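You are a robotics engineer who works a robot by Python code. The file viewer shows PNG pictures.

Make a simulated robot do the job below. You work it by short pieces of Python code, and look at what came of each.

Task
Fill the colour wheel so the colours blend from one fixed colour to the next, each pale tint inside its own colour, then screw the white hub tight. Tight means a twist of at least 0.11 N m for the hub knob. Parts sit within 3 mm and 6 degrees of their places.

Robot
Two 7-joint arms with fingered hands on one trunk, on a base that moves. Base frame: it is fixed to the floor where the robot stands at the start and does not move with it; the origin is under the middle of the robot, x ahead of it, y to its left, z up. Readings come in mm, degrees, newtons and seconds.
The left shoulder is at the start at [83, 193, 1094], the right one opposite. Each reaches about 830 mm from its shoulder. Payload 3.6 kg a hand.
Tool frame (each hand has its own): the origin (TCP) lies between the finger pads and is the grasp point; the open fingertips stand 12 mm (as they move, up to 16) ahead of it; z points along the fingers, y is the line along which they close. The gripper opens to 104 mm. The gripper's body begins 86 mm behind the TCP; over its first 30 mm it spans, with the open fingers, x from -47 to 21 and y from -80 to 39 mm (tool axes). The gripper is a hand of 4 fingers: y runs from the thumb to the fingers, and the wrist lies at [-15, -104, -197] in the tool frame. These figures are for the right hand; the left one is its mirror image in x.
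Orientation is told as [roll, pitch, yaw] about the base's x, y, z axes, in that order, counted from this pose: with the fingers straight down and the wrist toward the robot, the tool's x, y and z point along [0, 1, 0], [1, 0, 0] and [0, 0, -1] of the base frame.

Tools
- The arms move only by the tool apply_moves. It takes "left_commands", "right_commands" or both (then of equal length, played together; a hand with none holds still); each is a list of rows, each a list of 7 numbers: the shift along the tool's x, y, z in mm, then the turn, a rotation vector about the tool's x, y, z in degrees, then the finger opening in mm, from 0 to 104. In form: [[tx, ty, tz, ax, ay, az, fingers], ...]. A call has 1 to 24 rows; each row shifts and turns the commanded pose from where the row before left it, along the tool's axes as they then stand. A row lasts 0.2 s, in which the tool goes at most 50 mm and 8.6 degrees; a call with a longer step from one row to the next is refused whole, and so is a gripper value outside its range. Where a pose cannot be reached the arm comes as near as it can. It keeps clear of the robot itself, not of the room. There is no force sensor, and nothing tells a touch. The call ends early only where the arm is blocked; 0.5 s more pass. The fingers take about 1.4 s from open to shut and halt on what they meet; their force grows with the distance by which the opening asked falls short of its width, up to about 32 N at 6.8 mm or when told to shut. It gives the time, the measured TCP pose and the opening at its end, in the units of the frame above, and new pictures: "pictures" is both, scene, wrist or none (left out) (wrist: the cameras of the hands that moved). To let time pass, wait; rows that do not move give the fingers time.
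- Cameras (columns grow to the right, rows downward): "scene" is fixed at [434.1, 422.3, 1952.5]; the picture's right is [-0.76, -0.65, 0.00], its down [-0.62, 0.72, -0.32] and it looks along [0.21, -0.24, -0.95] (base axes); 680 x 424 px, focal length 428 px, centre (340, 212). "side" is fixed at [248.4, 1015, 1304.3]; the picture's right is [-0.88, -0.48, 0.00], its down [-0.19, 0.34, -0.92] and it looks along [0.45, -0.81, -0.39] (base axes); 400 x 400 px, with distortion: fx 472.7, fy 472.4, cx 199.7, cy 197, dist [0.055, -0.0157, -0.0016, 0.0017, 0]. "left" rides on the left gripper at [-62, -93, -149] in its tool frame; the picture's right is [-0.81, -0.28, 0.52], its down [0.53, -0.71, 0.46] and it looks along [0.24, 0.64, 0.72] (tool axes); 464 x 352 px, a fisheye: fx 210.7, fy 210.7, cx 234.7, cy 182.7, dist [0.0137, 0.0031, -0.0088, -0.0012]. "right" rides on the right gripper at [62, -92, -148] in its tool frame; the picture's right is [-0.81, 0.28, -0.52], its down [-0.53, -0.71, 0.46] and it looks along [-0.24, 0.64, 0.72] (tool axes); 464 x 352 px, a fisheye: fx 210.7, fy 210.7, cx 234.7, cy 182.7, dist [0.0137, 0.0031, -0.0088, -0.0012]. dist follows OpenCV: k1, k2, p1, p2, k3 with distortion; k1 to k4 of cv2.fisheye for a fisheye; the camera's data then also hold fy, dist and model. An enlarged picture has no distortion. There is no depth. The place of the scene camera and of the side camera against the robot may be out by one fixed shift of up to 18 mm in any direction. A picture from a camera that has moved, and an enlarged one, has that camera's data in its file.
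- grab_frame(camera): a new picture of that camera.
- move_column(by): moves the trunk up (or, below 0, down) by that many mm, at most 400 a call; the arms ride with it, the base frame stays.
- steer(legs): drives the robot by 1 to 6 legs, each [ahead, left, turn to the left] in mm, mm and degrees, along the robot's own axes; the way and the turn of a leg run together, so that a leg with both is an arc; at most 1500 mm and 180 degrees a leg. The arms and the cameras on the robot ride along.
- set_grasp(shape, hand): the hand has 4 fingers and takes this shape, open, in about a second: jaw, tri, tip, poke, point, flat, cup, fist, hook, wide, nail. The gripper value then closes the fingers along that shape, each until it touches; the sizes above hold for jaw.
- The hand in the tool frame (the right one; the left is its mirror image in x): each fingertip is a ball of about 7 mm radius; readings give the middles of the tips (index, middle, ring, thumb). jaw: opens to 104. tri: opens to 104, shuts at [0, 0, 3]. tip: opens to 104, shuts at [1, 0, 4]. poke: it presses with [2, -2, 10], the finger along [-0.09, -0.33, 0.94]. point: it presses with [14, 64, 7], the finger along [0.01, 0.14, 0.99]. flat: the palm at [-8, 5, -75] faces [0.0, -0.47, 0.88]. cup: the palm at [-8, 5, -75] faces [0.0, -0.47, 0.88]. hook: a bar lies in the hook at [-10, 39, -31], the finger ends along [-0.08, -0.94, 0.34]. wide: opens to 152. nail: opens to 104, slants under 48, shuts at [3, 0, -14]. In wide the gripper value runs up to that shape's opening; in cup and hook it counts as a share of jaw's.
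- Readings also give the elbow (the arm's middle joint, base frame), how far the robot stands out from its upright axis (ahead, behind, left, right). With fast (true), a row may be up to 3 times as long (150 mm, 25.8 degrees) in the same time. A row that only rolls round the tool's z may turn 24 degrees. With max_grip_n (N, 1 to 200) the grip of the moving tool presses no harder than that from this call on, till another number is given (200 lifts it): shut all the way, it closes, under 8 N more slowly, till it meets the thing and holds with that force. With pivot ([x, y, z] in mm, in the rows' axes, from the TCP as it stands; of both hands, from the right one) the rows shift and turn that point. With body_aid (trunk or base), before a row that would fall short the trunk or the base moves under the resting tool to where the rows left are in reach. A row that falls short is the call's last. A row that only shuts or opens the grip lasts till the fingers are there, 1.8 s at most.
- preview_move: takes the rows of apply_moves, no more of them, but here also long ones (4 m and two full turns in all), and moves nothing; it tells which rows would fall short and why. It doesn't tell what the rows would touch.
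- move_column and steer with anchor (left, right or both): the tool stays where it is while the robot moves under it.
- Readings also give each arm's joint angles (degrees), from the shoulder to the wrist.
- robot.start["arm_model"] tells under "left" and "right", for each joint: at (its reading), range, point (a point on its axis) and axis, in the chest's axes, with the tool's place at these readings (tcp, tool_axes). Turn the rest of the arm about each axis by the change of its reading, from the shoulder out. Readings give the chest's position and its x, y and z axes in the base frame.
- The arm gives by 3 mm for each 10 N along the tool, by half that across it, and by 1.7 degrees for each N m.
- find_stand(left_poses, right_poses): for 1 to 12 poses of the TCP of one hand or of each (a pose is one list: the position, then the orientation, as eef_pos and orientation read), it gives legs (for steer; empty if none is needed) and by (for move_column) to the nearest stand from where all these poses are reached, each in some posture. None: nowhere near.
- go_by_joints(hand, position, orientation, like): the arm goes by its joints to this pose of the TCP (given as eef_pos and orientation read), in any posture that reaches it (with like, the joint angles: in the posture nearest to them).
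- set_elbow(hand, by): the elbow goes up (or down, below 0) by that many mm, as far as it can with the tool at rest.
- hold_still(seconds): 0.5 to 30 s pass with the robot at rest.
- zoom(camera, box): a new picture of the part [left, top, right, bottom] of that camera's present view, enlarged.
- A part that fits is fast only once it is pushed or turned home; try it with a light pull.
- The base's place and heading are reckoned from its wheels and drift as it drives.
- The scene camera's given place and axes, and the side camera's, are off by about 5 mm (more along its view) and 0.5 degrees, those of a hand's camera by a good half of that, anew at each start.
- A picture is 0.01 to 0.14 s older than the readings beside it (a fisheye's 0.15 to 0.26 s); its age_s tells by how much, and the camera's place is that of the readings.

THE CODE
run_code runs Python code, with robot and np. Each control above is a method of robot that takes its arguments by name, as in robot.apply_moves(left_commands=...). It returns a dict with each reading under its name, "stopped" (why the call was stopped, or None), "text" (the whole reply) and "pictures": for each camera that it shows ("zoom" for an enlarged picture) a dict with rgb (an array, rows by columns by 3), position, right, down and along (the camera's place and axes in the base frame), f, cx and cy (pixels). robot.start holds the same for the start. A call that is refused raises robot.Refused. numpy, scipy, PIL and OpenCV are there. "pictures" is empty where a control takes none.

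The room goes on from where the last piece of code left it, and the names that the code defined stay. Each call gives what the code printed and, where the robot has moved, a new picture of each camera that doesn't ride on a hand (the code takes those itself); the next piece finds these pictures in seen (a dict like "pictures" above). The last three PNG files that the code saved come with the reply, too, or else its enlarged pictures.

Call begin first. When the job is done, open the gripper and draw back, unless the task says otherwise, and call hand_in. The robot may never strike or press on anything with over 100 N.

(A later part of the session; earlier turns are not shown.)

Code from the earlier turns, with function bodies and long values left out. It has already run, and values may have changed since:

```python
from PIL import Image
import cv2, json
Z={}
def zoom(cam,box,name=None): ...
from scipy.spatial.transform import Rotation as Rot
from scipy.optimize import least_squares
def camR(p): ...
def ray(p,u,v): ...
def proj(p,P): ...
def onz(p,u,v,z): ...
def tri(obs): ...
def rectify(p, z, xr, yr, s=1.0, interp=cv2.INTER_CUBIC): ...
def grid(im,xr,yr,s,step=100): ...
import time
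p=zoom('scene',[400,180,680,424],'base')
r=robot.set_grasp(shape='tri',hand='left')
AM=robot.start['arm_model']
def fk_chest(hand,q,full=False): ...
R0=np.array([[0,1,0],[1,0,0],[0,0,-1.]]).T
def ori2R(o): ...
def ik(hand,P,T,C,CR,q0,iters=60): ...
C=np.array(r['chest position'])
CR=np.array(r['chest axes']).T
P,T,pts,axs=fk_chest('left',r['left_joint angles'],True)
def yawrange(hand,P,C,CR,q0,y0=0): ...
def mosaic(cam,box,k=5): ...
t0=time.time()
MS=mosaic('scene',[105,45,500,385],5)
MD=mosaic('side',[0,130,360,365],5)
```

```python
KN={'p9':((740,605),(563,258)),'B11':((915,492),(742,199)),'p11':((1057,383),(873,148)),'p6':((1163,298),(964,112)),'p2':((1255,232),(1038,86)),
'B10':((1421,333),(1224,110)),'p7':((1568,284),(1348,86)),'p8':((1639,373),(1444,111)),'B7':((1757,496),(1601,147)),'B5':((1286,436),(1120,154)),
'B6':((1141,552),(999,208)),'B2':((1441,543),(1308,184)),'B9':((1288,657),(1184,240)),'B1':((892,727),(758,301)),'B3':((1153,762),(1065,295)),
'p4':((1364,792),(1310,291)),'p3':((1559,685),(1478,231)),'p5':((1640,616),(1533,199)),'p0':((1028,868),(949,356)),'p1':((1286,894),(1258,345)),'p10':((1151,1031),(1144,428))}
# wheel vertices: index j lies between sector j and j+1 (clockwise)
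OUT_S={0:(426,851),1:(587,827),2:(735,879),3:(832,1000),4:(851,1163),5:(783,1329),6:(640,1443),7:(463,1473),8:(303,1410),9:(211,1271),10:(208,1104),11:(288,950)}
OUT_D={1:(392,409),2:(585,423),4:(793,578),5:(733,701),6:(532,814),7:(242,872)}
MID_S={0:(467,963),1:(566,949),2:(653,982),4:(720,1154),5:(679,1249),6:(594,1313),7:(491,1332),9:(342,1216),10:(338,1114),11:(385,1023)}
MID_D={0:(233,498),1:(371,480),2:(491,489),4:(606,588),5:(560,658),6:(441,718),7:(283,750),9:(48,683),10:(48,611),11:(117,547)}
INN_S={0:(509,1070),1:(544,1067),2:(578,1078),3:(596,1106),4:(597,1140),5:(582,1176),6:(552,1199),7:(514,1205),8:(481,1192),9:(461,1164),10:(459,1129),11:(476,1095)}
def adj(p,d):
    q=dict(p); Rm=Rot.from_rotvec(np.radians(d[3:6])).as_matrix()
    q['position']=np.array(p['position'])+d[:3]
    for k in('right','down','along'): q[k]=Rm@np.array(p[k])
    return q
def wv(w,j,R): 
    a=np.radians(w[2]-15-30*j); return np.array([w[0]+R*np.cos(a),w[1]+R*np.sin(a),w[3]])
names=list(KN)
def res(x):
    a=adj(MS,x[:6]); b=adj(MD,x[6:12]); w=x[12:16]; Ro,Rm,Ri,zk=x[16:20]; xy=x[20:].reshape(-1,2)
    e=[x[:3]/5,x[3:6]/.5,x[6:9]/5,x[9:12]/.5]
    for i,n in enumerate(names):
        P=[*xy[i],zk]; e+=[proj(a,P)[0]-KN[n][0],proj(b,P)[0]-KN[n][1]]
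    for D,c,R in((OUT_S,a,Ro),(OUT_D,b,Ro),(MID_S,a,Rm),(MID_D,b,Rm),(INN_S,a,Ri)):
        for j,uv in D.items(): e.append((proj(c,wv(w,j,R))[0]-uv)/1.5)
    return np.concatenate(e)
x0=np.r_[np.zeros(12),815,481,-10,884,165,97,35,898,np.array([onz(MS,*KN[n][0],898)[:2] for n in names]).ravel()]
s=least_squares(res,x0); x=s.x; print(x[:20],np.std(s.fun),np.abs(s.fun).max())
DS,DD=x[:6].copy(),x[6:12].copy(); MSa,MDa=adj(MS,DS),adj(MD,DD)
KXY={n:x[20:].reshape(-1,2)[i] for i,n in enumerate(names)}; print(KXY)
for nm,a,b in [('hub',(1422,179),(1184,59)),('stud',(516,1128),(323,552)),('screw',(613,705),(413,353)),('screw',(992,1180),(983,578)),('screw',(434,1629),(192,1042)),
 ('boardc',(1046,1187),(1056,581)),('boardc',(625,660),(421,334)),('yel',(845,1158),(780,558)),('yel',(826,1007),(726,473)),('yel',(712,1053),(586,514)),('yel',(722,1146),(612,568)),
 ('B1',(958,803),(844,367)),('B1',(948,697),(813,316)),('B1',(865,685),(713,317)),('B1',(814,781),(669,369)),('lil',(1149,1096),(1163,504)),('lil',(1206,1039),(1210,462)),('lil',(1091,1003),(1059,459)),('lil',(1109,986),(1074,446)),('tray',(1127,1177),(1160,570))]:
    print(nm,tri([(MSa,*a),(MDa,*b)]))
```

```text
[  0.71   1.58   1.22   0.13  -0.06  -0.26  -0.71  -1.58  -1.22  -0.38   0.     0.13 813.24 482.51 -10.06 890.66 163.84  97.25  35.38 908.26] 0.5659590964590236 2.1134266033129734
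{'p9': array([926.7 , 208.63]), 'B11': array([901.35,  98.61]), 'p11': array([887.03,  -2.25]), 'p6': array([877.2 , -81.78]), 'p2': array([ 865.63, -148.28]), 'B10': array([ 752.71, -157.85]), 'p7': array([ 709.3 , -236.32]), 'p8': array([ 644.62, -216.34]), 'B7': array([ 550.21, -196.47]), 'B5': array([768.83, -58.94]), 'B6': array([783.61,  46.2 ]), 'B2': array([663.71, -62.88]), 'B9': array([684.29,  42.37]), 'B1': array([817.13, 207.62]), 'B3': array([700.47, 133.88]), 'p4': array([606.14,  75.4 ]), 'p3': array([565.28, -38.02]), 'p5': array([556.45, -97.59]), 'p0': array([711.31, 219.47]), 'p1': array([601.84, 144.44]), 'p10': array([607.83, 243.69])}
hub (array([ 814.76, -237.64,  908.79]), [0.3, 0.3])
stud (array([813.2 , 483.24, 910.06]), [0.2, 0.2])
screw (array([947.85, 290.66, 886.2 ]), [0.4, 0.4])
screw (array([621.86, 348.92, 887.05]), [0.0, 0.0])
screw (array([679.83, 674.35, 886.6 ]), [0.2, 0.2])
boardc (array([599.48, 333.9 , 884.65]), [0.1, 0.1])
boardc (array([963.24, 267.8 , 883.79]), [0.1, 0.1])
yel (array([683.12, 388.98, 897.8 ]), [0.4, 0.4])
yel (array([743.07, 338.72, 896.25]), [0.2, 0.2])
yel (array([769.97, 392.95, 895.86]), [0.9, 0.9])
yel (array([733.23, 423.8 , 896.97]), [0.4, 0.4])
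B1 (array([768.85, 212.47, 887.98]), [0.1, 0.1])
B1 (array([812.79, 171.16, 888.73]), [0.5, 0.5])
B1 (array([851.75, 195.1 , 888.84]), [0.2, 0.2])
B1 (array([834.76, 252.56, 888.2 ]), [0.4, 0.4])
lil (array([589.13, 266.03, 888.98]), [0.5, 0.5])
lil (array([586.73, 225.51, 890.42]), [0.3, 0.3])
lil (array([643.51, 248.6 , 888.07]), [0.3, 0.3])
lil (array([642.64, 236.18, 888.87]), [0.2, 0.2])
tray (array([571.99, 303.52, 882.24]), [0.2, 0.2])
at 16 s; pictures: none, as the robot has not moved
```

```python
WH=np.array([813.24,482.51]); WA=-10.06
def uv_(P): 
    a=np.radians(WA); P=np.array(P); return np.array([P[0]*np.cos(a)+P[1]*np.sin(a),-P[0]*np.sin(a)+P[1]*np.cos(a),P[2]])
for nm,px,z in [('tray',(1127,1177),884),('tray',(650,596),884),('tray',(1424,45),884),('tray',(1921,525),884),('tableback',(1422,31),872),('tableback',(0,1032),872),('tablefront',(1957,540),872)]:
    print(nm,uv_(onz(MSa,*px,z)))
sc=adj(seen['scene'],DS); sd=adj(seen['side'],DD)
X,e=tri([(sc,466,54),(sd,281,83)]); print('shelf',uv_(X),e)
for u,v in[(105,150),(73,152),(135,148)]:
    o,d=ray(sc,u,v); o2=uv_(o); d2=uv_(d); print('switch',o2+d2*(940-o2[0])/d2[0])
r=robot.steer(legs=[[0,0,-10],[200,235,0]]); print(r['text'])
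```

```text
tray [510.06 399.01 884.  ]
tray [924.12 399.51 884.  ]
tray [ 925.91 -169.44  884.  ]
tray [ 510.74 -168.31  884.  ]
tableback [ 940.81 -182.78  872.  ]
tableback [941.69 800.64 872.  ]
tablefront [ 493.18 -184.51  872.  ]
shelf [ 724.09 -175.   1082.96] [27.8, 27.8]
switch [ 940.    605.24 1203.64]
switch [ 940.    646.05 1246.91]
switch [ 940.    561.86 1158.16]
clock: 19.0
left_eef_pos: [729.2, 396.8, 1110.2]
left_orientation: [-0.2, 0.1, -10.4]
left_width: 98.2
left_shape: tri
left_fingertips: [[-9.2, 58.2, 2.7], [8.5, 58.9, 4.0], [25.1, -7.2, -54.4], [0.3, -58.4, 2.2]]
left_joint angles: [111.6, 62.0, -27.1, 119.3, 79.6, -115.2, 43.2]
left_elbow: [559.4, 600.6, 1089.2]
right_eef_pos: [639.6, -48.4, 1126.9]
right_orientation: [-0.2, 0.1, -10.4]
right_width: 103.8
right_shape: jaw
right_fingertips: [[5.4, 58.5, 3.1], [-10.5, 59.1, 3.4], [-27.5, 59.1, 0.1], [0.4, -58.8, 1.8]]
right_joint angles: [132.7, 48.1, -50.0, 122.5, -95.8, 115.2, -113.2]
right_elbow: [459.1, -262.1, 1150.8]
trunk travel left (down, up): [-325.0, 211.0]
robot x, y, heading: [235.3, 194.0, -10.3]
stands out: [523.0, 279.0, 541.0, 483.0]
chest position: [303.9, 181.5, 1104.4]
chest axes: [[0.8243, -0.1524, -0.5453], [0.181, 0.9835, -0.0012], [0.5364, -0.0977, 0.8383]]
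at 19 s; pictures: scene, side
```

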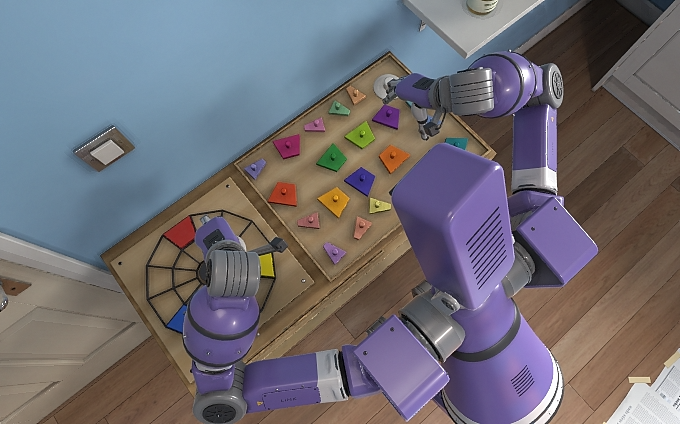

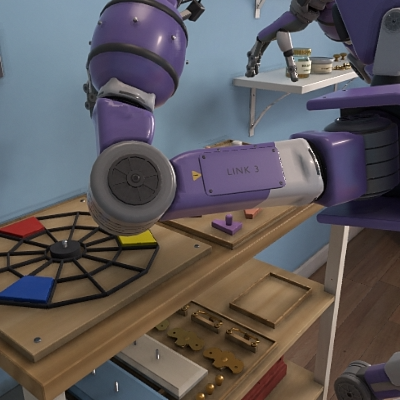

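```python
X,e=tri([(sc,466,54),(sd,302,87)]); print('shelf',uv_(X),e)
S={'r':r}; GW={'left':102.,'right':104.}
def upd(r): S['r']=r; return r
def pose(h): r=S['r']; return np.array(r[h+'_eef_pos'],float),ori2R(r[h+'_orientation'])
def yaw_of(h): return S['r'][h+'_orientation'][2]
def rows_between(P0,T0,P1,T1,w,step=40,astep=8,rv=None):
    if rv is None: rv=Rot.from_matrix(T0.T@T1).as_rotvec(degrees=True)
    n=int(max(1,np.ceil(np.linalg.norm(P1-P0)/step),np.ceil(np.linalg.norm(rv)/astep)))
    rows=[];T=T0.copy()
    for i in range(n):
        rows.append([*(T.T@(P1-P0)/n),*(rv/n),w]); T=T@Rot.from_rotvec(rv/n,degrees=True).as_matrix()
    return [[float(a) for a in r_] for r_ in rows]
def run_rows(h,rows,**kw):
    for i in range(0,len(rows),24):
        r=upd(robot.apply_moves(**{h+'_commands':rows[i:i+24]},**kw))
        if r['stopped']: print('STOPPED',r['stopped']); return r
    return r
def goto(h,P,yaw=None,step=40,astep=8,T1=None,fix=0,**kw):
    P0,T0=pose(h); P=np.array(P,float)
    if T1 is None: T1=ori2R([0,0,yaw_of(h) if yaw is None else yaw])
    r=run_rows(h,rows_between(P0,T0,P,T1,GW[h],step,astep),**kw)
    for _ in range(fix):
        P0,T0=pose(h)
        if r['stopped'] or (np.linalg.norm(P0-P)<0.35 and np.linalg.norm(Rot.from_matrix(T0.T@T1).as_rotvec(degrees=True))<0.25): break
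        r=run_rows(h,rows_between(P0,T0,P,T1,GW[h],step,astep),**kw)
    return r
def grip(h,w,**kw):
    GW[h]=float(w); return run_rows(h,[[0,0,0,0,0,0,float(w)]],**kw)
def st(h):
    r=S['r']; print(h,r[h+'_eef_pos'],r[h+'_orientation'],'w',r[h+'_width'],'q',r[h+'_joint angles'],'el',r[h+'_elbow'],'ch',r['chest position'],'t',r['clock'])
grip('left',30)
goto('left',[760,470,990],-10); st('left')
p=robot.grab_frame(camera='left')['pictures']['left']; Image.fromarray(p['rgb']).save('a.png')
z=zoom('left',[150,40,370,260],'b'); print({k:v for k,v in z.items() if k!='rgb'},z['rgb'].shape); print({k:v for k,v in p.items() if k!='rgb'})
print(S['r']['left_fingertips'])
```

```text
shelf [ 704.34 -200.88 1069.9 ] [1.6, 1.6]
left [760.8, 470.0, 990.6] [0.0, 0.1, -10.0] w 28.9 q [85.1, 89.6, -32.7, 120.4, 80.3, -75.3, 32.3] el [439.1, 667.9, 1100.1] ch [302.4, 180.2, 1103.6] t 22.9
{'position': array([ 658.3,  424.8, 1138.8]), 'right': array([-0.41, -0.75, -0.52]), 'down': array([-0.61,  0.65, -0.46]), 'along': array([ 0.68,  0.13, -0.73]), 'f': 326.3, 'cx': 165.3, 'cy': 316.2, 'age_s': 0.251} (464, 464, 3)
{'position': array([ 658.3,  424.8, 1138.8]), 'right': array([-0.41, -0.75, -0.52]), 'down': array([-0.61,  0.65, -0.46]), 'along': array([ 0.68,  0.13, -0.73]), 'f': 210.7, 'cx': 234.7, 'cy': 182.7, 'fy': 210.7, 'dist': array([ 0.01,  0.  , -0.01, -0.  ]), 'model': 'fisheye', 'age_s': 0.251}
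[[-9.2, 21.5, 3.7], [9.0, 21.9, 4.3], [25.1, -7.2, -54.4], [-0.2, -23.2, 3.4]]
at 23 s; pictures: scene, side, a.png, b.png
```

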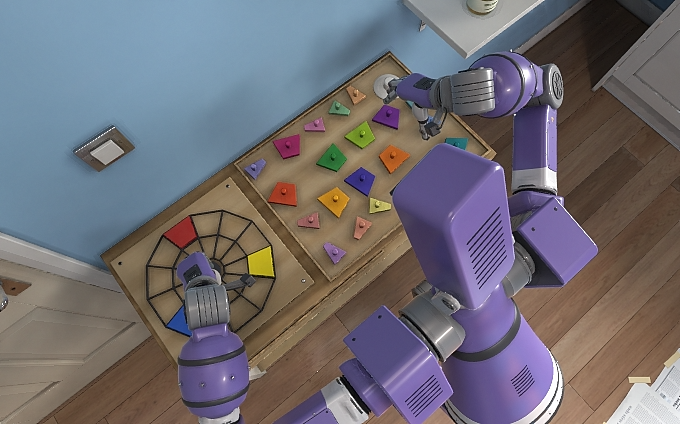

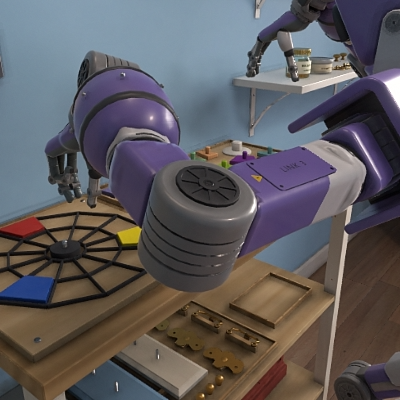

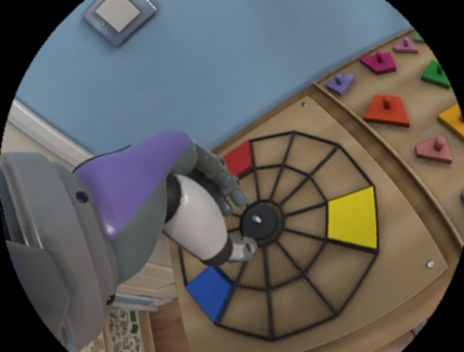

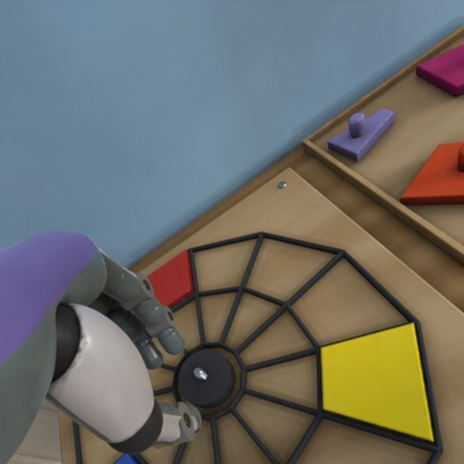

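```python
from scipy.ndimage import map_coordinates, gaussian_filter1d
from scipy.spatial import ConvexHull
T15=np.tan(np.radians(15))
def lab(p):
    if '_lab' not in p:
        L=cv2.cvtColor(cv2.GaussianBlur(p['rgb'],(0,0),0.8).astype(np.float32)/255,cv2.COLOR_RGB2Lab); p['_lab']=L
    return p['_lab']
def Rz(a): a=np.radians(a); return np.array([[np.cos(a),-np.sin(a),0],[np.sin(a),np.cos(a),0],[0,0,1]])
# shape: a (knob to narrow end), b (knob to wide end), w1 (half narrow), t, rk, hk
SH={'B':np.array([31,28,22.8,11,7,20.]),'p':np.array([35,19,6.5,11,7,20.])}
CH=0.7
def quad(sh,ins=0):
    a,b,w1=sh[:3]; a-=ins; b-=ins; w1=w1+ins*T15-ins/np.cos(np.radians(15)); w2=w1+(a+b)*T15
    return np.array([[-a,-w1],[b,-w2],[b,w2],[-a,w1]])
NK=28
def verts(sh):
    t,rk,hk=sh[3:6]
    body=np.vstack([np.c_[quad(sh,CH),np.full(4,t)],np.c_[quad(sh),np.full(4,t-CH)],np.c_[quad(sh),np.full(4,CH*.5)]])
    an=np.linspace(0,2*np.pi,NK,endpoint=False); c=np.c_[np.cos(an),np.sin(an)]
    knob=np.vstack([np.c_[c*rk,np.full(NK,t+4)],np.c_[c*rk,np.full(NK,t+hk-1.8)],np.c_[c*(rk-1.8),np.full(NK,t+hk)]])
    return np.vstack([body,knob])
def pmat(x): # x,y,z,yaw,(tx,ty)
    R=Rz(x[3])
    if len(x)>4: R=Rot.from_rotvec([x[4],x[5],0],degrees=True).as_matrix()@R
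    return R,np.array(x[:3],float)
def inpoly(poly,pts,m=0):
    poly=np.ascontiguousarray(poly,np.float32)
    return np.array([cv2.pointPolygonTest(poly,(float(a),float(b)),True)>-m for a,b in pts],bool)
def piece_samples(p,V,sp=5,knob=True):
    uv=proj(p,V); out=[]
    hb=ConvexHull(uv[:12]).vertices; hk=ConvexHull(uv[12:]).vertices+12
    for h,isk in((hb,0),(hk,1)):
        if isk and not knob: continue
        for i,j in zip(h,np.roll(h,-1)):
            d=uv[j]-uv[i]; L=np.linalg.norm(d)
            if L<(1.0 if isk else 8): continue
            if isk and i<12+NK and j<12+NK: continue
            n=np.array([d[1],-d[0]])/L
            ss=(np.arange(max(1,int(L/sp)))+.5)/max(1,int(L/sp))
            if not isk: ss=ss[(ss*L>3)&((1-ss)*L>3)]
            for s in ss: out.append((i,j,s,*n,isk))
    o=np.array(out); I=o[:,0].astype(int); J=o[:,1].astype(int); s=o[:,2]; N=o[:,3:5]; isk=o[:,5]>0
    q=uv[I]*(1-s[:,None])+uv[J]*s[:,None]
    keep=isk|~inpoly(uv[hk],q,4)
    return I[keep],J[keep],s[keep],N[keep],isk[keep],q[keep]
def profiles(p,q,N,R):
    ts=np.arange(-R-4,R+4.01,.5); X=q[:,0,None]+N[:,0,None]*ts; Y=q[:,1,None]+N[:,1,None]*ts
    pr=cv2.remap(lab(p),X.astype(np.float32),Y.astype(np.float32),cv2.INTER_LINEAR,borderMode=cv2.BORDER_REPLICATE)
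    H,W=p['rgb'].shape[:2]; ok=(X.min(1)>1)&(X.max(1)<W-2)&(Y.min(1)>1)&(Y.max(1)<H-2)
    if p.get('mask') is not None:
        m=p['mask'][np.clip(q[:,1].round().astype(int),0,H-1),np.clip(q[:,0].round().astype(int),0,W-1)]; ok&=~m
    return ts,pr,ok
def peak(ts,g,R):
    gw=g*np.exp(-.5*(ts/(R*.9))**2)*(np.abs(ts)<=R); k=np.clip(gw.argmax(1),1,len(ts)-2); ii=np.arange(len(k))
    a,b,c=g[ii,k-1],g[ii,k],g[ii,k+1]; den=a-2*b+c
    off=np.where(den<-1e-6,.5*(a-c)/np.minimum(den,-1e-6),0).clip(-1,1)
    return ts[k]+off*.5,b
def find_edges(p,q,N,R,col=None,wL=.5):
    ts,pr,ok=profiles(p,q,N,R); d=gaussian_filter1d(pr,1.5,axis=1,order=1)*2
    g=np.sqrt((wL*d[...,0])**2+d[...,1]**2+d[...,2]**2)
    if col is not None:
        ab=pr[...,1:]; c=np.array(col[1:]); cs=(ab@c)/(np.linalg.norm(ab,axis=2)*np.linalg.norm(c)+1e-6)
        like=np.exp(-(np.degrees(np.arccos(cs.clip(-1,1)))/25)**2)*np.clip(np.linalg.norm(ab,axis=2)/np.linalg.norm(c)*2,0,1)
        g=g*(0.15+np.roll(like,5,1))*(1.25-np.roll(like,-5,1))
    t,b=peak(ts,g,R); return q+N*t[:,None],ok&(b>0.6),b
def topcol(p,R,t,sh):
    qd=quad(sh,3); pts=np.array([qd[i]*f+qd[(i+1)%4]*(1-f) for i in range(4) for f in(.15,.4,.6,.85)])
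    uv=proj(p,np.c_[pts,np.full(len(pts),sh[3])]@R.T+t).round().astype(int); H,W=p['rgb'].shape[:2]
    ok=(uv[:,0]>=0)&(uv[:,0]<W)&(uv[:,1]>=0)&(uv[:,1]<H); uv=uv[ok]
    if p.get('mask') is not None: uv=uv[~p['mask'][uv[:,1],uv[:,0]]]
    return np.median(lab(p)[uv[:,1],uv[:,0]],0) if len(uv) else None
def draw_piece(im,p,V,col=(255,255,255),k=1):
    uv=(proj(p,V)+.5)*k-.5
    for h in(ConvexHull(uv[:12]).vertices,ConvexHull(uv[12:]).vertices+12):
        cv2.polylines(im,[(uv[h]*16).round().astype(np.int32)],True,col,1,cv2.LINE_AA,4)
TH={'p9':90,'B11':-33,'p11':-126,'p6':17,'p2':171,'B1':122,'B6':3,'B5':-10,'B10':107,'p7':-178,'p8':-77,'B7':-156,'p5':90,'p3':-100,'B2':178,'B9':94,'B3':88,'p0':-135,'p10':180,'p1':-75,'p4':37}
PX={n:np.array([*KXY[n],TH[n]],float) for n in names}; ZT=877.5
from scipy.sparse import lil_matrix
for R_ in(8,5,3,3):
    obs=[]
    for n in names:
        R,t=pmat([*PX[n][:2],ZT,PX[n][2]]); V=verts(SH[n[0]])@R.T+t
        for ci,p in enumerate((MSa,MDa)):
            I,J,s_,N,isk,q=piece_samples(p,V); e,ok,b=find_edges(p,q,N,R_,None)
            obs.append((n,ci,I[ok],J[ok],s_[ok,None],N[ok],e[ok]))
    def res(x):
        shB=np.r_[x[0:3],x[6:9]]; shp=np.r_[x[3:6],x[6:9]]; zt=x[9]; cams=(adj(MSa,np.r_[0,0,0,x[10:13]]),adj(MDa,x[13:19])); VV={'B':verts(shB),'p':verts(shp)}
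        e=[x[10:13]/.02,x[13:16]/.5,x[16:19]/.02]
        for n,ci,I,J,s_,N,E in obs:
            k=19+3*names.index(n); R,t=pmat([x[k],x[k+1],zt,x[k+2]]); uv=proj(cams[ci],VV[n[0]]@R.T+t)
            e.append(((uv[I]*(1-s_)+uv[J]*s_-E)*N).sum(1))
        return np.concatenate(e)
    x0=np.r_[SH['B'][:3],SH['p'][:3],SH['B'][3:],ZT,np.zeros(9),np.concatenate([PX[n] for n in names])]
    s=least_squares(res,x0,loss='soft_l1',f_scale=.5,max_nfev=12); x=s.x
    SH={'B':np.r_[x[0:3],x[6:9]],'p':np.r_[x[3:6],x[6:9]]}; ZT=x[9]
    for i,n in enumerate(names): PX[n]=x[19+3*i:22+3*i]
    print(R_,SH,ZT,x[10:19],np.median(np.abs(s.fun)))
print(PX)
im=MS['rgb'].copy(); im2=MD['rgb'].copy()
for n in names:
    R,t=pmat([*PX[n][:2],ZT,PX[n][2]]); V=verts(SH[n[0]])@R.T+t; draw_piece(im,MSa,V); draw_piece(im2,MDa,V)
Image.fromarray(im[180:1120,670:1850]).save('a.png'); Image.fromarray(im2[60:540,480:1700]).save('b.png')
```

```text
8 {'B': array([29.08, 29.13, 23.03, 12.22,  6.63, 19.78]), 'p': array([35.42, 19.  ,  6.69, 12.22,  6.63, 19.78])} 877.8950305231572 [ 0.    0.03  0.03 -0.11 -0.    0.25  0.01 -0.04 -0.01] 0.35190784866406866
5 {'B': array([29.09, 29.23, 23.07, 12.15,  6.63, 19.81]), 'p': array([35.45, 19.08,  6.73, 12.15,  6.63, 19.81])} 877.944030224661 [-0.    0.03  0.03 -0.06  0.03  0.08  0.   -0.05 -0.01] 0.2902253120313071
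3 {'B': array([29.11, 29.23, 23.09, 12.13,  6.66, 19.81]), 'p': array([35.48, 19.15,  6.79, 12.13,  6.66, 19.81])} 878.0049184364676 [-0.    0.03  0.03 -0.09  0.02  0.04 -0.   -0.05 -0.01] 0.2553513124114567
3 {'B': array([29.11, 29.23, 23.09, 12.12,  6.67, 19.81]), 'p': array([35.48, 19.15,  6.8 , 12.12,  6.67, 19.81])} 878.0321778119777 [-0.    0.02  0.02 -0.06  0.01  0.01 -0.   -0.05 -0.01] 0.24962878046662326
{'p9': array([927.32, 208.13,  87.89]), 'B11': array([901.7 ,  98.68, -32.94]), 'p11': array([ 887.14,   -2.1 , -126.18]), 'p6': array([877.34, -81.78,  17.57]), 'p2': array([ 866.06, -149.11,  170.12]), 'B10': array([ 752.62, -157.89,  108.31]), 'p7': array([ 709.3 , -236.48, -177.64]), 'p8': array([ 644.34, -216.71,  -77.01]), 'B7': array([ 549.75, -196.9 , -156.16]), 'B5': array([768.57, -58.49, -11.01]), 'B6': array([783.48,  46.58,   3.91]), 'B2': array([663.74, -62.77, 175.52]), 'B9': array([684.15,  43.21,  94.6 ]), 'B1': array([817.11, 208.05, 121.47]), 'B3': array([700.4 , 134.32,  87.12]), 'p4': array([606.23,  75.41,  36.75]), 'p3': array([ 565.7 ,  -38.48, -101.92]), 'p5': array([556.16, -98.29,  89.64]), 'p0': array([ 710.82,  220.01, -133.11]), 'p1': array([601.98, 144.77, -74.3 ]), 'p10': array([607.69, 244.08, 178.02])}
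at 23 s; pictures: a.png, b.png
```

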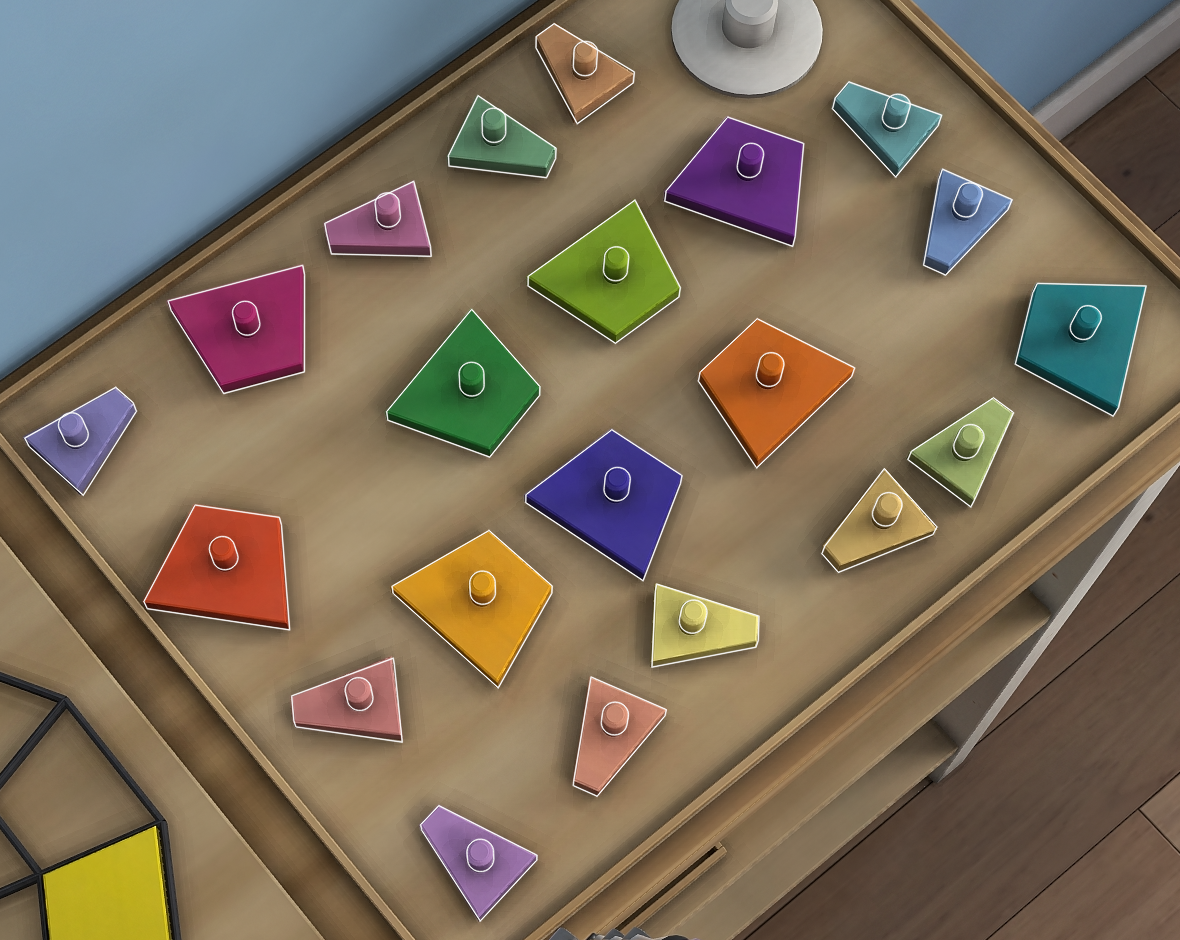

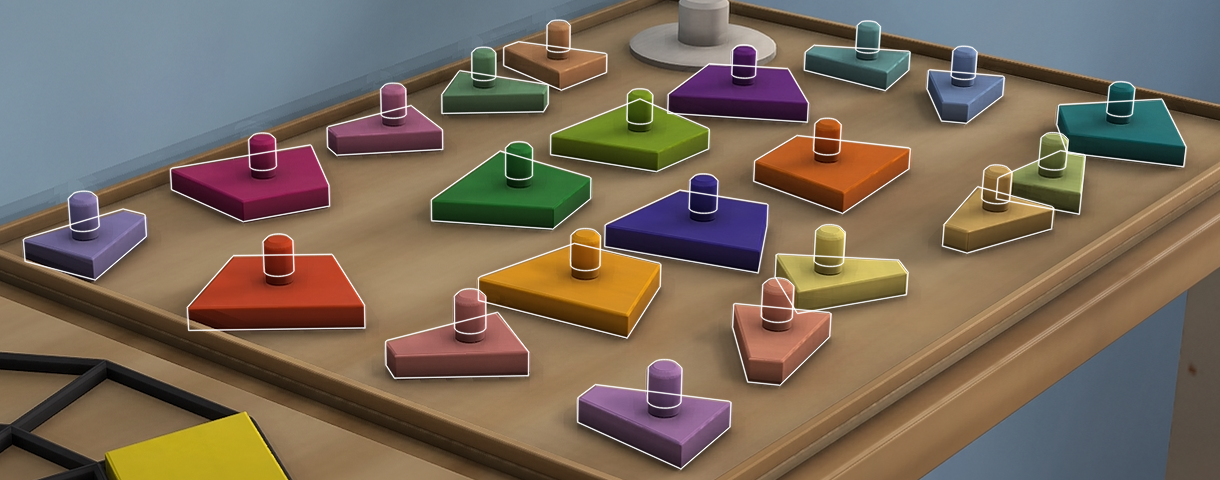

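```python
SH={'B':np.array([29,29,22.9,12,6.55,20.]),'p':np.array([35.1,19,6.75,12,6.55,20.])}
RK={'B':126.,'p':72.}
C15=np.cos(np.radians(15))
# wheel local frame: origin centre of board top, +x through red
def wheel_samples(sp=6):
    out=[] # ring id / spoke, j, s
    for j in range(12):
        for ri,ap in enumerate((34,94,158)):
            L=2*ap*T15; n=max(1,int((L-10)/sp))
            for s in (np.arange(n)+.5)/n*(L-10)-(L-10)/2: out.append((ri,j,s))
        for r0,r1 in((45,91),(104,156)):
            for s in np.arange(r0+1,r1,sp): out.append((3,j,s))
    return np.array(out)
WS=wheel_samples()
WG=np.array([34,94,158,2.1,3.5,1.0,6.0]) # apothems, half width, shoulder h, half top, h
def wheel_geo(g):
    ri=WS[:,0].astype(int); j=WS[:,1]; s=WS[:,2]; sp=ri==3
    a=np.radians(-30*j-15*sp); er=np.c_[np.cos(a),np.sin(a),0*a]; et=np.c_[-np.sin(a),np.cos(a),0*a]
    ap=np.r_[g[:3],0][ri]
    c=np.where(sp[:,None],er*s[:,None],er*ap[:,None]+et*s[:,None]); tg=np.where(sp[:,None],er,et); nr=np.where(sp[:,None],et,er)
    cs=np.array([[-g[3],0],[-g[3],g[4]],[-g[5],g[6]],[g[5],g[6]],[g[3],g[4]],[g[3],0]])
    return c[:,None]+nr[:,None]*cs[None,:,0,None]+np.array([0,0,1.])*cs[None,:,1,None],tg
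def slot(n): 
    k=int(n[1:]); return np.r_[(Rz(-30*k)@[RK[n[0]],0,0]),-30*k]
PLACED=['B0','B4','B8']
def occ_mask(p,R,t,placed,dil=5):
    m=np.zeros(p['rgb'].shape[:2],np.uint8)
    for n in placed:
        sl=slot(n); V=(verts(SH[n[0]])@Rz(sl[3]).T+sl[:3])@R.T+t
        if ((V-p['position'])@p['along']).min()<20: continue
        uv=proj(p,V).clip(-3000,3000)
        cv2.fillConvexPoly(m,cv2.convexHull(uv[:12].round().astype(np.int32)),1)
        if n not in('B0','B4','B8'): cv2.fillConvexPoly(m,cv2.convexHull(uv[12:].round().astype(np.int32)),1)
    an=np.linspace(0,6.28,24); V=np.vstack([np.c_[27*np.cos(an),27*np.sin(an),np.full(24,z)] for z in(0,13)])@R.T+t
    if ((V-p['position'])@p['along']).min()>20: cv2.fillConvexPoly(m,cv2.convexHull(proj(p,V).clip(-3000,3000).round().astype(np.int32)),1)
    return cv2.dilate(m,np.ones((2*dil+1,2*dil+1),np.uint8))>0
def wheel_obs(p,R,t,Rs,g=None,placed=None,extra=None):
    G,tg=wheel_geo(WG if g is None else g); Gw=G@R.T+t; n=len(G)
    uv=proj(p,Gw.reshape(-1,3)).reshape(n,6,2); d=proj(p,Gw[:,0]+tg@R.T)-uv[:,0]; d/=np.linalg.norm(d,axis=1)[:,None]
    N=np.c_[d[:,1],-d[:,0]]; o=(uv*N[:,None]).sum(2)
    I=np.r_[np.arange(n),np.arange(n)]; K=np.r_[o.argmax(1),o.argmin(1)]; N=np.vstack([N,-N]); q=uv[I,K]
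    H,W=p['rgb'].shape[:2]; ok=(q[:,0]>0)&(q[:,0]<W-1)&(q[:,1]>0)&(q[:,1]<H-1)&((Gw[I,K]-p['position'])@p['along']>20)
    I,K,N,q=I[ok],K[ok],N[ok],q[ok]
    m=occ_mask(p,R,t,PLACED if placed is None else placed,3)
    if extra is not None: m|=extra
    ok=~m[q[:,1].astype(int),q[:,0].astype(int)]; I,K,N,q=I[ok],K[ok],N[ok],q[ok]
    if len(q)==0: return I,K,N,q
    ts,pr,ok=profiles(p,q,N,Rs); Lg=np.log(pr[...,0]+8)
    gd=gaussian_filter1d(pr[...,0],1.5,axis=1,order=1)*2
    dark=np.roll((pr[...,0]<30)&(np.hypot(pr[...,1],pr[...,2])<12),4,1); wood=np.roll((pr[...,2]>6)&(pr[...,0]>22),-5,1)
    tt,b=peak(ts,gd*(0.1+dark*wood),Rs); tt2,b2=peak(ts-0,np.where(np.abs(ts-tt[:,None])<1.6,gd,0),Rs*5)
    ok&=b>1.5
    return I[ok],K[ok],N[ok],(q+N*tt2[:,None])[ok]
def wheel_res(p,R,t,ob,G):
    I,K,N,E=ob; return ((proj(p,G[I,K]@R.T+t)-E)*N).sum(1)
WP=np.array([813.24,482.51,885.,-10.06])
for R_ in(5,3,2):
    R,t=pmat(WP); obs=[wheel_obs(p,R,t,R_) for p in(MSa,MDa)]
    def res(x):
        R,t=pmat(x[:4]); G,_=wheel_geo(x[4:11]); cams=(MSa,adj(MDa,x[11:17]))
        return np.concatenate([wheel_res(p,R,t,o,G) for p,o in zip(cams,obs)]+[x[11:14]/.2,x[14:17]/.01,(x[7:11]-[2.1,3.5,1,6])/1])
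    s=least_squares(res,np.r_[WP,WG,np.zeros(6)],loss='soft_l1',f_scale=.5); WP=s.x[:4]; WG=s.x[4:11]
    print(s.x,np.median(np.abs(s.fun)),[len(o[0]) for o in obs])
im=cv2.resize(MD['rgb'][560:900,150:820],None,fx=2,fy=2,interpolation=cv2.INTER_CUBIC)
for e in obs[1][3]: cv2.circle(im,tuple(((e-[150,560]+.5)*2).astype(int).tolist()),1,(0,255,0),-1)
Image.fromarray(im).save('a.png')
```

```text
[814.37 482.81 884.98 -10.07  34.08  94.26 158.42   2.01   4.91   1.09   6.56  -0.03   0.25   0.25   0.04  -0.03   0.  ] 0.10252033765629337 [737, 523]
[814.36 482.81 884.99 -10.06  34.09  94.25 158.42   2.01   4.95   0.93   6.66  -0.03   0.28   0.25   0.04  -0.03   0.  ] 0.10432439078121075 [741, 535]
[814.34 482.81 885.07 -10.06  34.07  94.24 158.41   2.01   4.9    0.73   6.79  -0.04   0.22   0.24   0.04  -0.04   0.  ] 0.10472889317835354 [742, 538]
at 23 s; pictures: a.png
```

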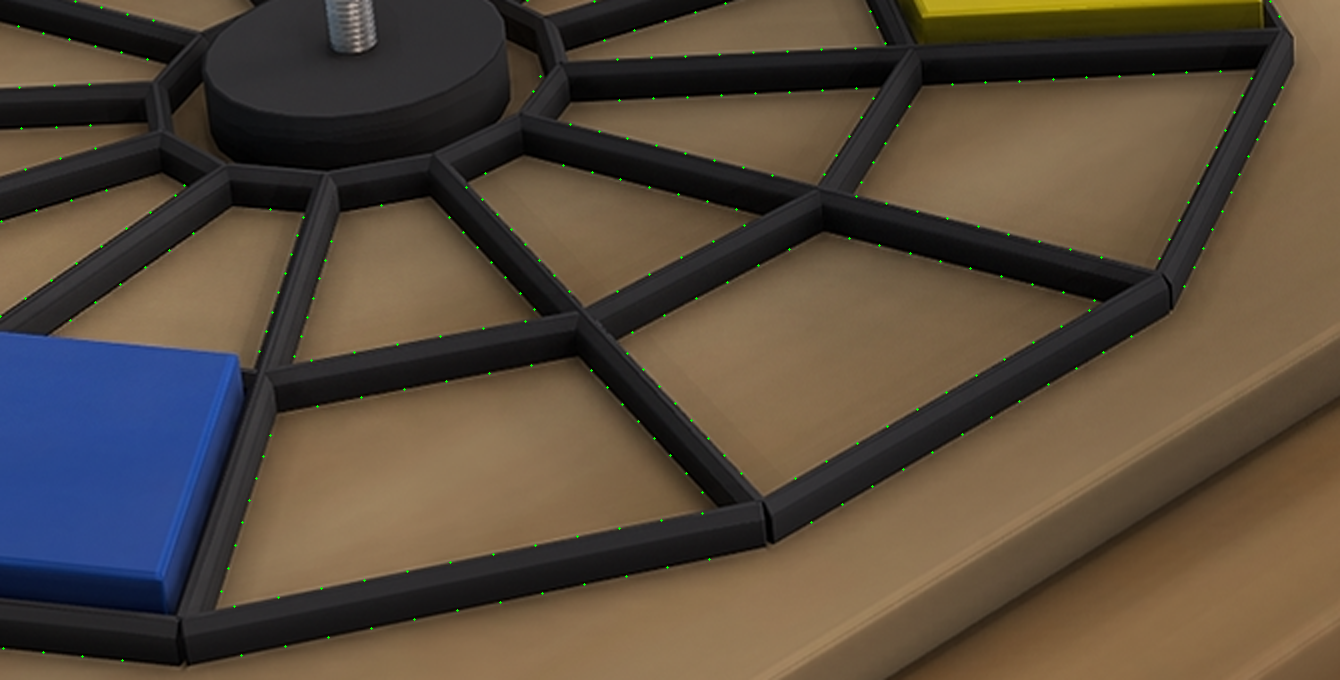

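```python
WG=np.array([34,94,158,2.0,4.9,0.75,6.8])
FISH=robot.start['pictures']['left']
HPOLY=[(0,145),(75,152),(130,134),(182,125),(200,138),(228,162),(248,193),(251,211),(239,219),(230,215),(232,230),(257,234),(261,251),(247,265),(215,273),(185,250),(168,240),(134,283),(119,303),(109,352),(0,352)]
def hmask(p,h,poly=None):
    m=np.zeros((352*2,464*2),np.uint8); pl=np.array(HPOLY if poly is None else poly,float)
    if h=='right': pl[:,0]=2*234.7-pl[:,0]
    cv2.fillPoly(m,[(pl*2).astype(np.int32)],1)
    H,W=p['rgb'].shape[:2]; u,v=np.meshgrid((np.arange(W)-p['cx'])/p['f'],(np.arange(H)-p['cy'])/p['f'])
    f=dict(FISH); f.update(position=np.zeros(3),right=[1,0,0],down=[0,1,0],along=[0,0,1])
    uv=(proj(f,np.c_[u.ravel(),v.ravel(),np.ones(u.size)])*2).astype(np.float32)
    return cv2.remap(m,uv[:,0].reshape(H,W),uv[:,1].reshape(H,W),cv2.INTER_NEAREST)>0
def shot(h,size=170,c=(262,232),poly=None):
    cx=c[0] if h=='left' else 2*234.7-c[0]
    p=zoom(h,[cx-size/2,c[1]-size/2,cx+size/2,c[1]+size/2]); p['mask']=hmask(p,h,poly); p['tool']=pose(h); p['hand']=h; return p
def fit_wheel(p,x0,sched=(14,9,5,3,2),placed=None,prior=None,extra=None):
    x=np.r_[x0,0,0][:6].astype(float); xs=x.copy(); G,_=wheel_geo(WG)
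    for R_ in sched:
        R,t=pmat(x); ob=wheel_obs(p,R,t,R_,placed=placed,extra=extra)
        pw=np.array([20,20,20,5,2,2.]) if prior is None else np.array(prior,float)
        s=least_squares(lambda x: np.r_[wheel_res(p,*pmat(x),ob,G),(x-xs)/pw*.3],x,loss='cauchy' if R_<6 else 'soft_l1',f_scale=max(.4,R_/6)); x=s.x
    e=np.abs(s.fun[:-6]); return x,ob,(len(e),round(float(np.median(e)),2),round(float((e<.7).mean()),2))
CAL={'left':[],'right':[]}
p=shot('left'); CAL['left'].append(p)
print(p['f'],p['cx'],p['cy'])
def draw_wheel(im,p,x,col=(0,255,0)):
    R,t=pmat(x); G,_=wheel_geo(WG); P=(G[:,2]+G[:,3])/2@R.T+t; P=P[(P-p['position'])@p['along']>20]
    for u in proj(p,P):
        if abs(u).max()<3000: cv2.circle(im,(int(u[0]*16),int(u[1]*16)),12,col,-1,cv2.LINE_AA,4)
im=p['rgb'].copy(); draw_wheel(im,p,WP,(255,0,0))
x,ob,q=fit_wheel(p,WP,(25,18,12,8,5,3,2)); print(x,q); draw_wheel(im,p,x); im[p['mask']]//=2
Image.fromarray(im).save('a.png')
```

```text
455.3 148.0 86.0
[809.09 471.46 873.74 -10.52   0.05  -0.18] (339, 0.11, 0.98)
at 23 s; pictures: a.png
```

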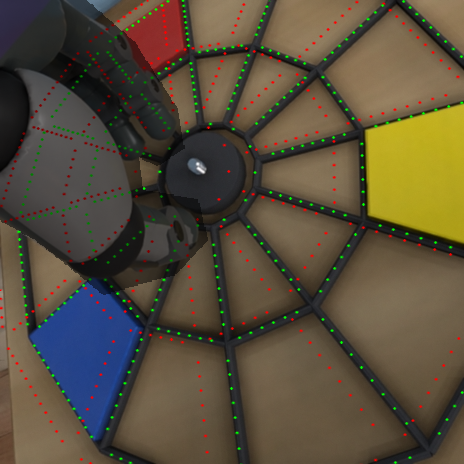

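```python
WR=x.copy(); CAL['left'][0]['x']=x
for P,yw in [([790,470,950],-40),([760,440,945],-70),([760,420,945],-100),([860,440,945],-40),([900,460,945],-10),([830,540,945],20),([780,520,945],50),([780,480,945],80),([720,500,945],10)]:
    r=goto('left',P,yw); st('left')
    p=shot('left'); x,ob,q=fit_wheel(p,WR[:4]); p['x']=x; CAL['left'].append(p); print('   ',x,q)
```

```text
left [790.6, 471.7, 950.7] [-0.1, -0.1, -39.9] w 28.9 q [81.0, 84.1, -34.5, 104.7, 96.9, -67.6, -11.6] el [458.5, 660.8, 1074.7] ch [302.3, 180.2, 1103.6] t 24.7
    [808.6  474.96 874.33 -10.42   0.05  -0.31] (303, 0.12, 0.99)
left [759.7, 441.3, 944.9] [0.1, 0.1, -70.3] w 28.9 q [81.3, 78.2, -32.6, 101.4, 109.1, -78.9, -40.2] el [481.9, 650.4, 1056.0] ch [302.3, 180.2, 1103.6] t 26.0
    [808.81 471.19 874.77 -11.66  -0.37  -0.41] (251, 0.13, 0.96)
left [759.6, 418.5, 944.0] [0.2, 0.0, -100.0] w 28.9 q [89.9, 63.9, -34.1, 89.7, 110.5, -100.3, -63.0] el [541.0, 607.1, 1029.9] ch [302.6, 179.9, 1103.6] t 27.1
    [812.3  467.05 872.3  -14.75  -0.44   0.07] (141, 0.11, 0.97)
left [859.7, 440.1, 945.3] [-0.4, 0.2, -39.5] w 28.9 q [91.2, 65.1, -36.8, 90.1, 84.4, -77.3, -12.2] el [538.1, 615.7, 1036.0] ch [300.9, 180.1, 1103.4] t 29.0
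    [812.32 471.62 872.44  -6.95  -0.05  -0.2 ] (300, 0.13, 0.99)
left [899.1, 459.9, 946.0] [0.5, -0.4, -10.4] w 28.9 q [94.1, 61.8, -39.8, 90.0, 63.4, -78.3, 17.9] el [552.4, 601.8, 1033.1] ch [300.8, 180.2, 1103.4] t 30.3
    [808.93 471.73 872.81  -9.53   0.28  -0.37] (232, 0.1, 0.96)
left [831.5, 540.2, 945.3] [-0.1, 0.4, 20.3] w 28.9 q [86.7, 78.8, -39.3, 106.0, 58.3, -83.6, 52.1] el [485.1, 648.8, 1064.8] ch [302.4, 180.1, 1104.4] t 31.6
    [805.93 474.54 875.35  -9.15   0.21   0.41] (230, 0.08, 0.99)
left [779.5, 520.9, 945.5] [0.1, -0.5, 49.9] w 28.9 q [87.4, 74.5, -39.7, 118.3, 49.7, -110.2, 86.6] el [501.0, 638.4, 1050.8] ch [302.1, 180.2, 1104.4] t 32.8
    [808.14 472.16 874.29  -9.22   0.66   0.23] (271, 0.07, 0.99)
left [779.6, 479.8, 943.1] [0.3, 0.4, 80.0] w 28.9 q [126.4, 63.5, -92.3, 108.0, 65.0, -116.3, 128.0] el [557.2, 597.3, 1134.4] ch [297.2, 182.0, 1130.7] t 34.1
    [809.79 471.64 874.99 -10.39   0.28   0.07] (267, 0.1, 0.94)
left [720.5, 498.6, 945.3] [-0.1, -0.5, 9.5] w 28.9 q [125.3, 98.4, -88.3, 132.7, 62.2, -72.9, 58.0] el [390.9, 678.7, 1117.8] ch [297.8, 180.5, 1129.1] t 36.4
    [806.29 469.11 875.26 -11.85  -0.2   -0.38] (232, 0.12, 0.99)
at 36 s; pictures: scene, side, 090_zoom.png, 092_zoom.png, 094_zoom.png
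```

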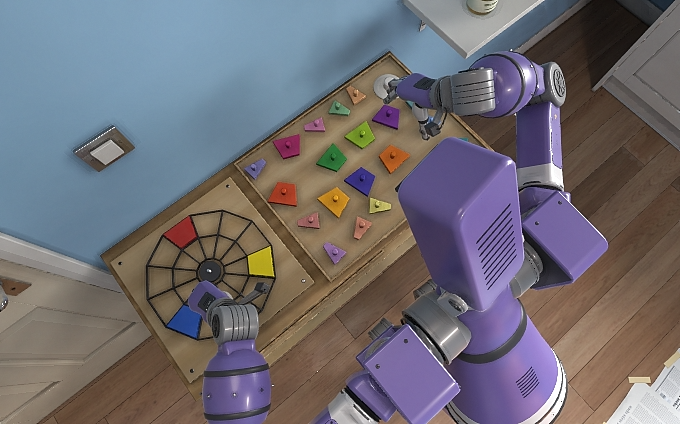

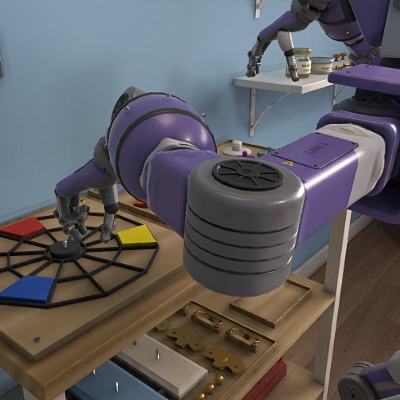

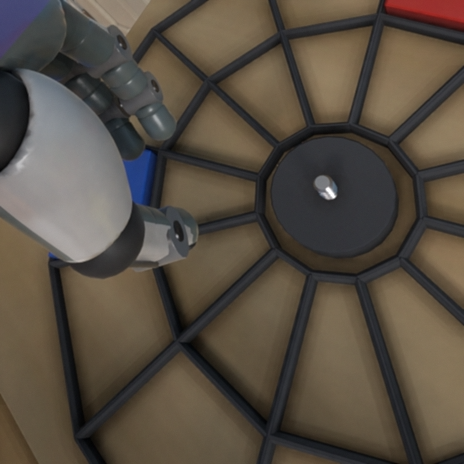

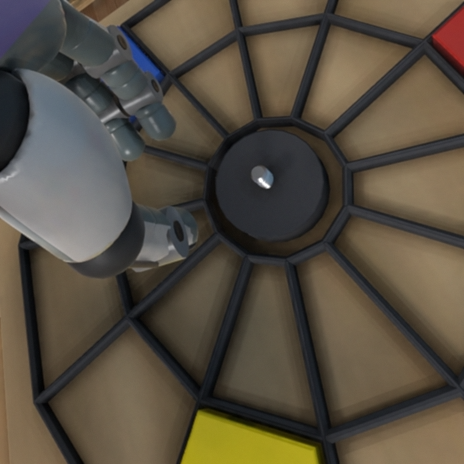

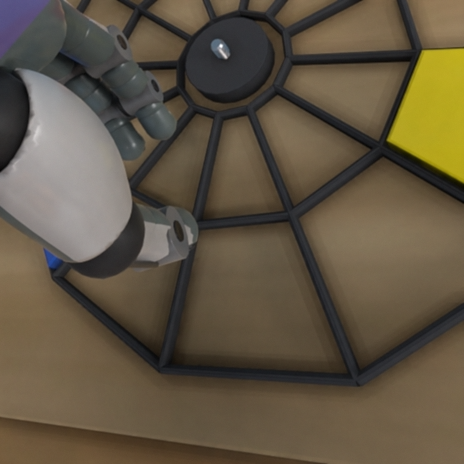

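```python
def settle(s=0.6): return upd(robot.hold_still(seconds=s))
def save(*ims,name='a',k=1):
    h=max(i.shape[0] for i in ims); o=np.hstack([np.pad(i,((0,h-i.shape[0]),(0,0),(0,0))) for i in ims])
    if k!=1: o=cv2.resize(o,None,fx=k,fy=k,interpolation=cv2.INTER_AREA if k<1 else cv2.INTER_CUBIC)
    Image.fromarray(o).save(name+'.png')
CAL['left']=[]
for P,yw in [([720,500,945],10),([780,480,945],70),([780,520,945],45),([830,540,945],20),([900,460,945],-10),([860,440,945],-40),([790,450,945],-100),([760,440,945],-70),([790,470,925],-40),([760,470,990],-10)]:
    r=goto('left',P,yw); settle(); st('left')
    p=shot('left'); x,ob,q=fit_wheel(p,WR[:4]); p['x']=x; CAL['left'].append(p); print('   ',x,q)
st('right'); save(p['rgb'],k=.5)
```

```text
left [720.4, 501.1, 945.7] [0.1, 0.2, 10.1] w 28.9 q [125.3, 98.2, -88.1, 132.2, 62.8, -73.7, 57.9] el [389.8, 678.5, 1117.1] ch [298.1, 180.5, 1129.0] t 37.4
    [807.96 472.73 873.74 -10.53   0.2   -0.11] (233, 0.13, 0.99)
left [778.6, 480.4, 944.1] [0.1, 0.2, 70.3] w 28.9 q [121.5, 66.7, -85.1, 112.5, 59.9, -114.7, 118.3] el [546.8, 611.7, 1120.0] ch [298.8, 179.9, 1127.0] t 40.1
    [809.42 472.34 873.16 -10.48   0.23  -0.13] (218, 0.1, 0.95)
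left [780.0, 521.3, 944.9] [0.2, -0.1, 45.1] w 28.9 q [120.6, 80.5, -83.9, 118.2, 55.0, -95.7, 89.7] el [483.0, 650.5, 1119.0] ch [298.8, 179.9, 1127.0] t 41.9
    [809.79 473.24 873.09 -10.51   0.27  -0.08] (238, 0.09, 0.98)
left [831.9, 539.2, 943.6] [-0.1, -0.1, 20.0] w 28.9 q [118.2, 82.4, -80.1, 106.2, 60.7, -74.4, 56.9] el [474.4, 655.3, 1109.8] ch [299.6, 180.4, 1121.7] t 44.0
    [809.13 472.2  873.48 -10.53   0.26  -0.26] (211, 0.08, 0.99)
left [897.8, 459.3, 944.8] [-0.2, 0.1, -10.1] w 28.9 q [117.6, 68.6, -76.5, 90.0, 74.3, -64.6, 23.6] el [541.3, 617.3, 1099.6] ch [299.4, 180.7, 1115.6] t 45.9
    [807.26 471.78 873.65 -10.46   0.1   -0.21] (239, 0.1, 0.97)
left [861.9, 440.4, 946.7] [0.2, -0.2, -39.9] w 28.9 q [116.0, 71.8, -72.3, 90.4, 95.2, -64.7, -12.5] el [527.1, 626.2, 1089.4] ch [301.3, 181.2, 1104.2] t 47.6
    [807.73 473.56 874.34 -10.54   0.02  -0.23] (306, 0.14, 0.99)
left [788.4, 450.4, 944.9] [-0.3, 0.0, -100.0] w 28.9 q [113.6, 67.3, -67.8, 77.0, 120.0, -94.9, -75.5] el [546.3, 611.2, 1080.0] ch [301.2, 181.2, 1104.7] t 50.3
    [809.21 474.11 873.78 -10.59  -0.31  -0.04] (281, 0.15, 0.94)
left [759.4, 440.3, 944.1] [0.3, -0.2, -70.2] w 28.9 q [109.3, 82.4, -66.5, 101.3, 114.8, -72.0, -43.1] el [476.7, 655.2, 1091.4] ch [301.3, 181.2, 1104.7] t 52.0
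    [808.95 474.32 873.06 -10.51  -0.08  -0.19] (236, 0.13, 0.95)
left [792.0, 469.0, 926.3] [0.0, 0.4, -40.0] w 28.9 q [106.2, 86.0, -67.4, 105.1, 97.7, -60.1, -12.3] el [458.6, 661.9, 1091.4] ch [301.2, 181.2, 1104.7] t 54.1
    [808.17 473.32 875.47 -10.56  -0.1   -0.29] (261, 0.11, 0.98)
left [757.9, 470.4, 989.3] [-0.1, -0.2, -10.0] w 28.9 q [110.9, 90.6, -60.1, 121.2, 79.8, -73.4, 32.6] el [435.2, 669.1, 1105.9] ch [301.2, 181.2, 1104.7] t 56.0
    [807.55 472.61 873.24 -10.59   0.12  -0.24] (343, 0.12, 0.99)
right [637.7, -50.1, 1126.8] [-0.1, 0.0, -10.4] w 103.8 q [131.8, 47.9, -49.3, 122.7, -96.2, 115.5, -113.3] el [460.5, -267.4, 1151.2] ch [301.2, 181.2, 1104.7] t 56.0
at 56 s; pictures: scene, side, a.png
```

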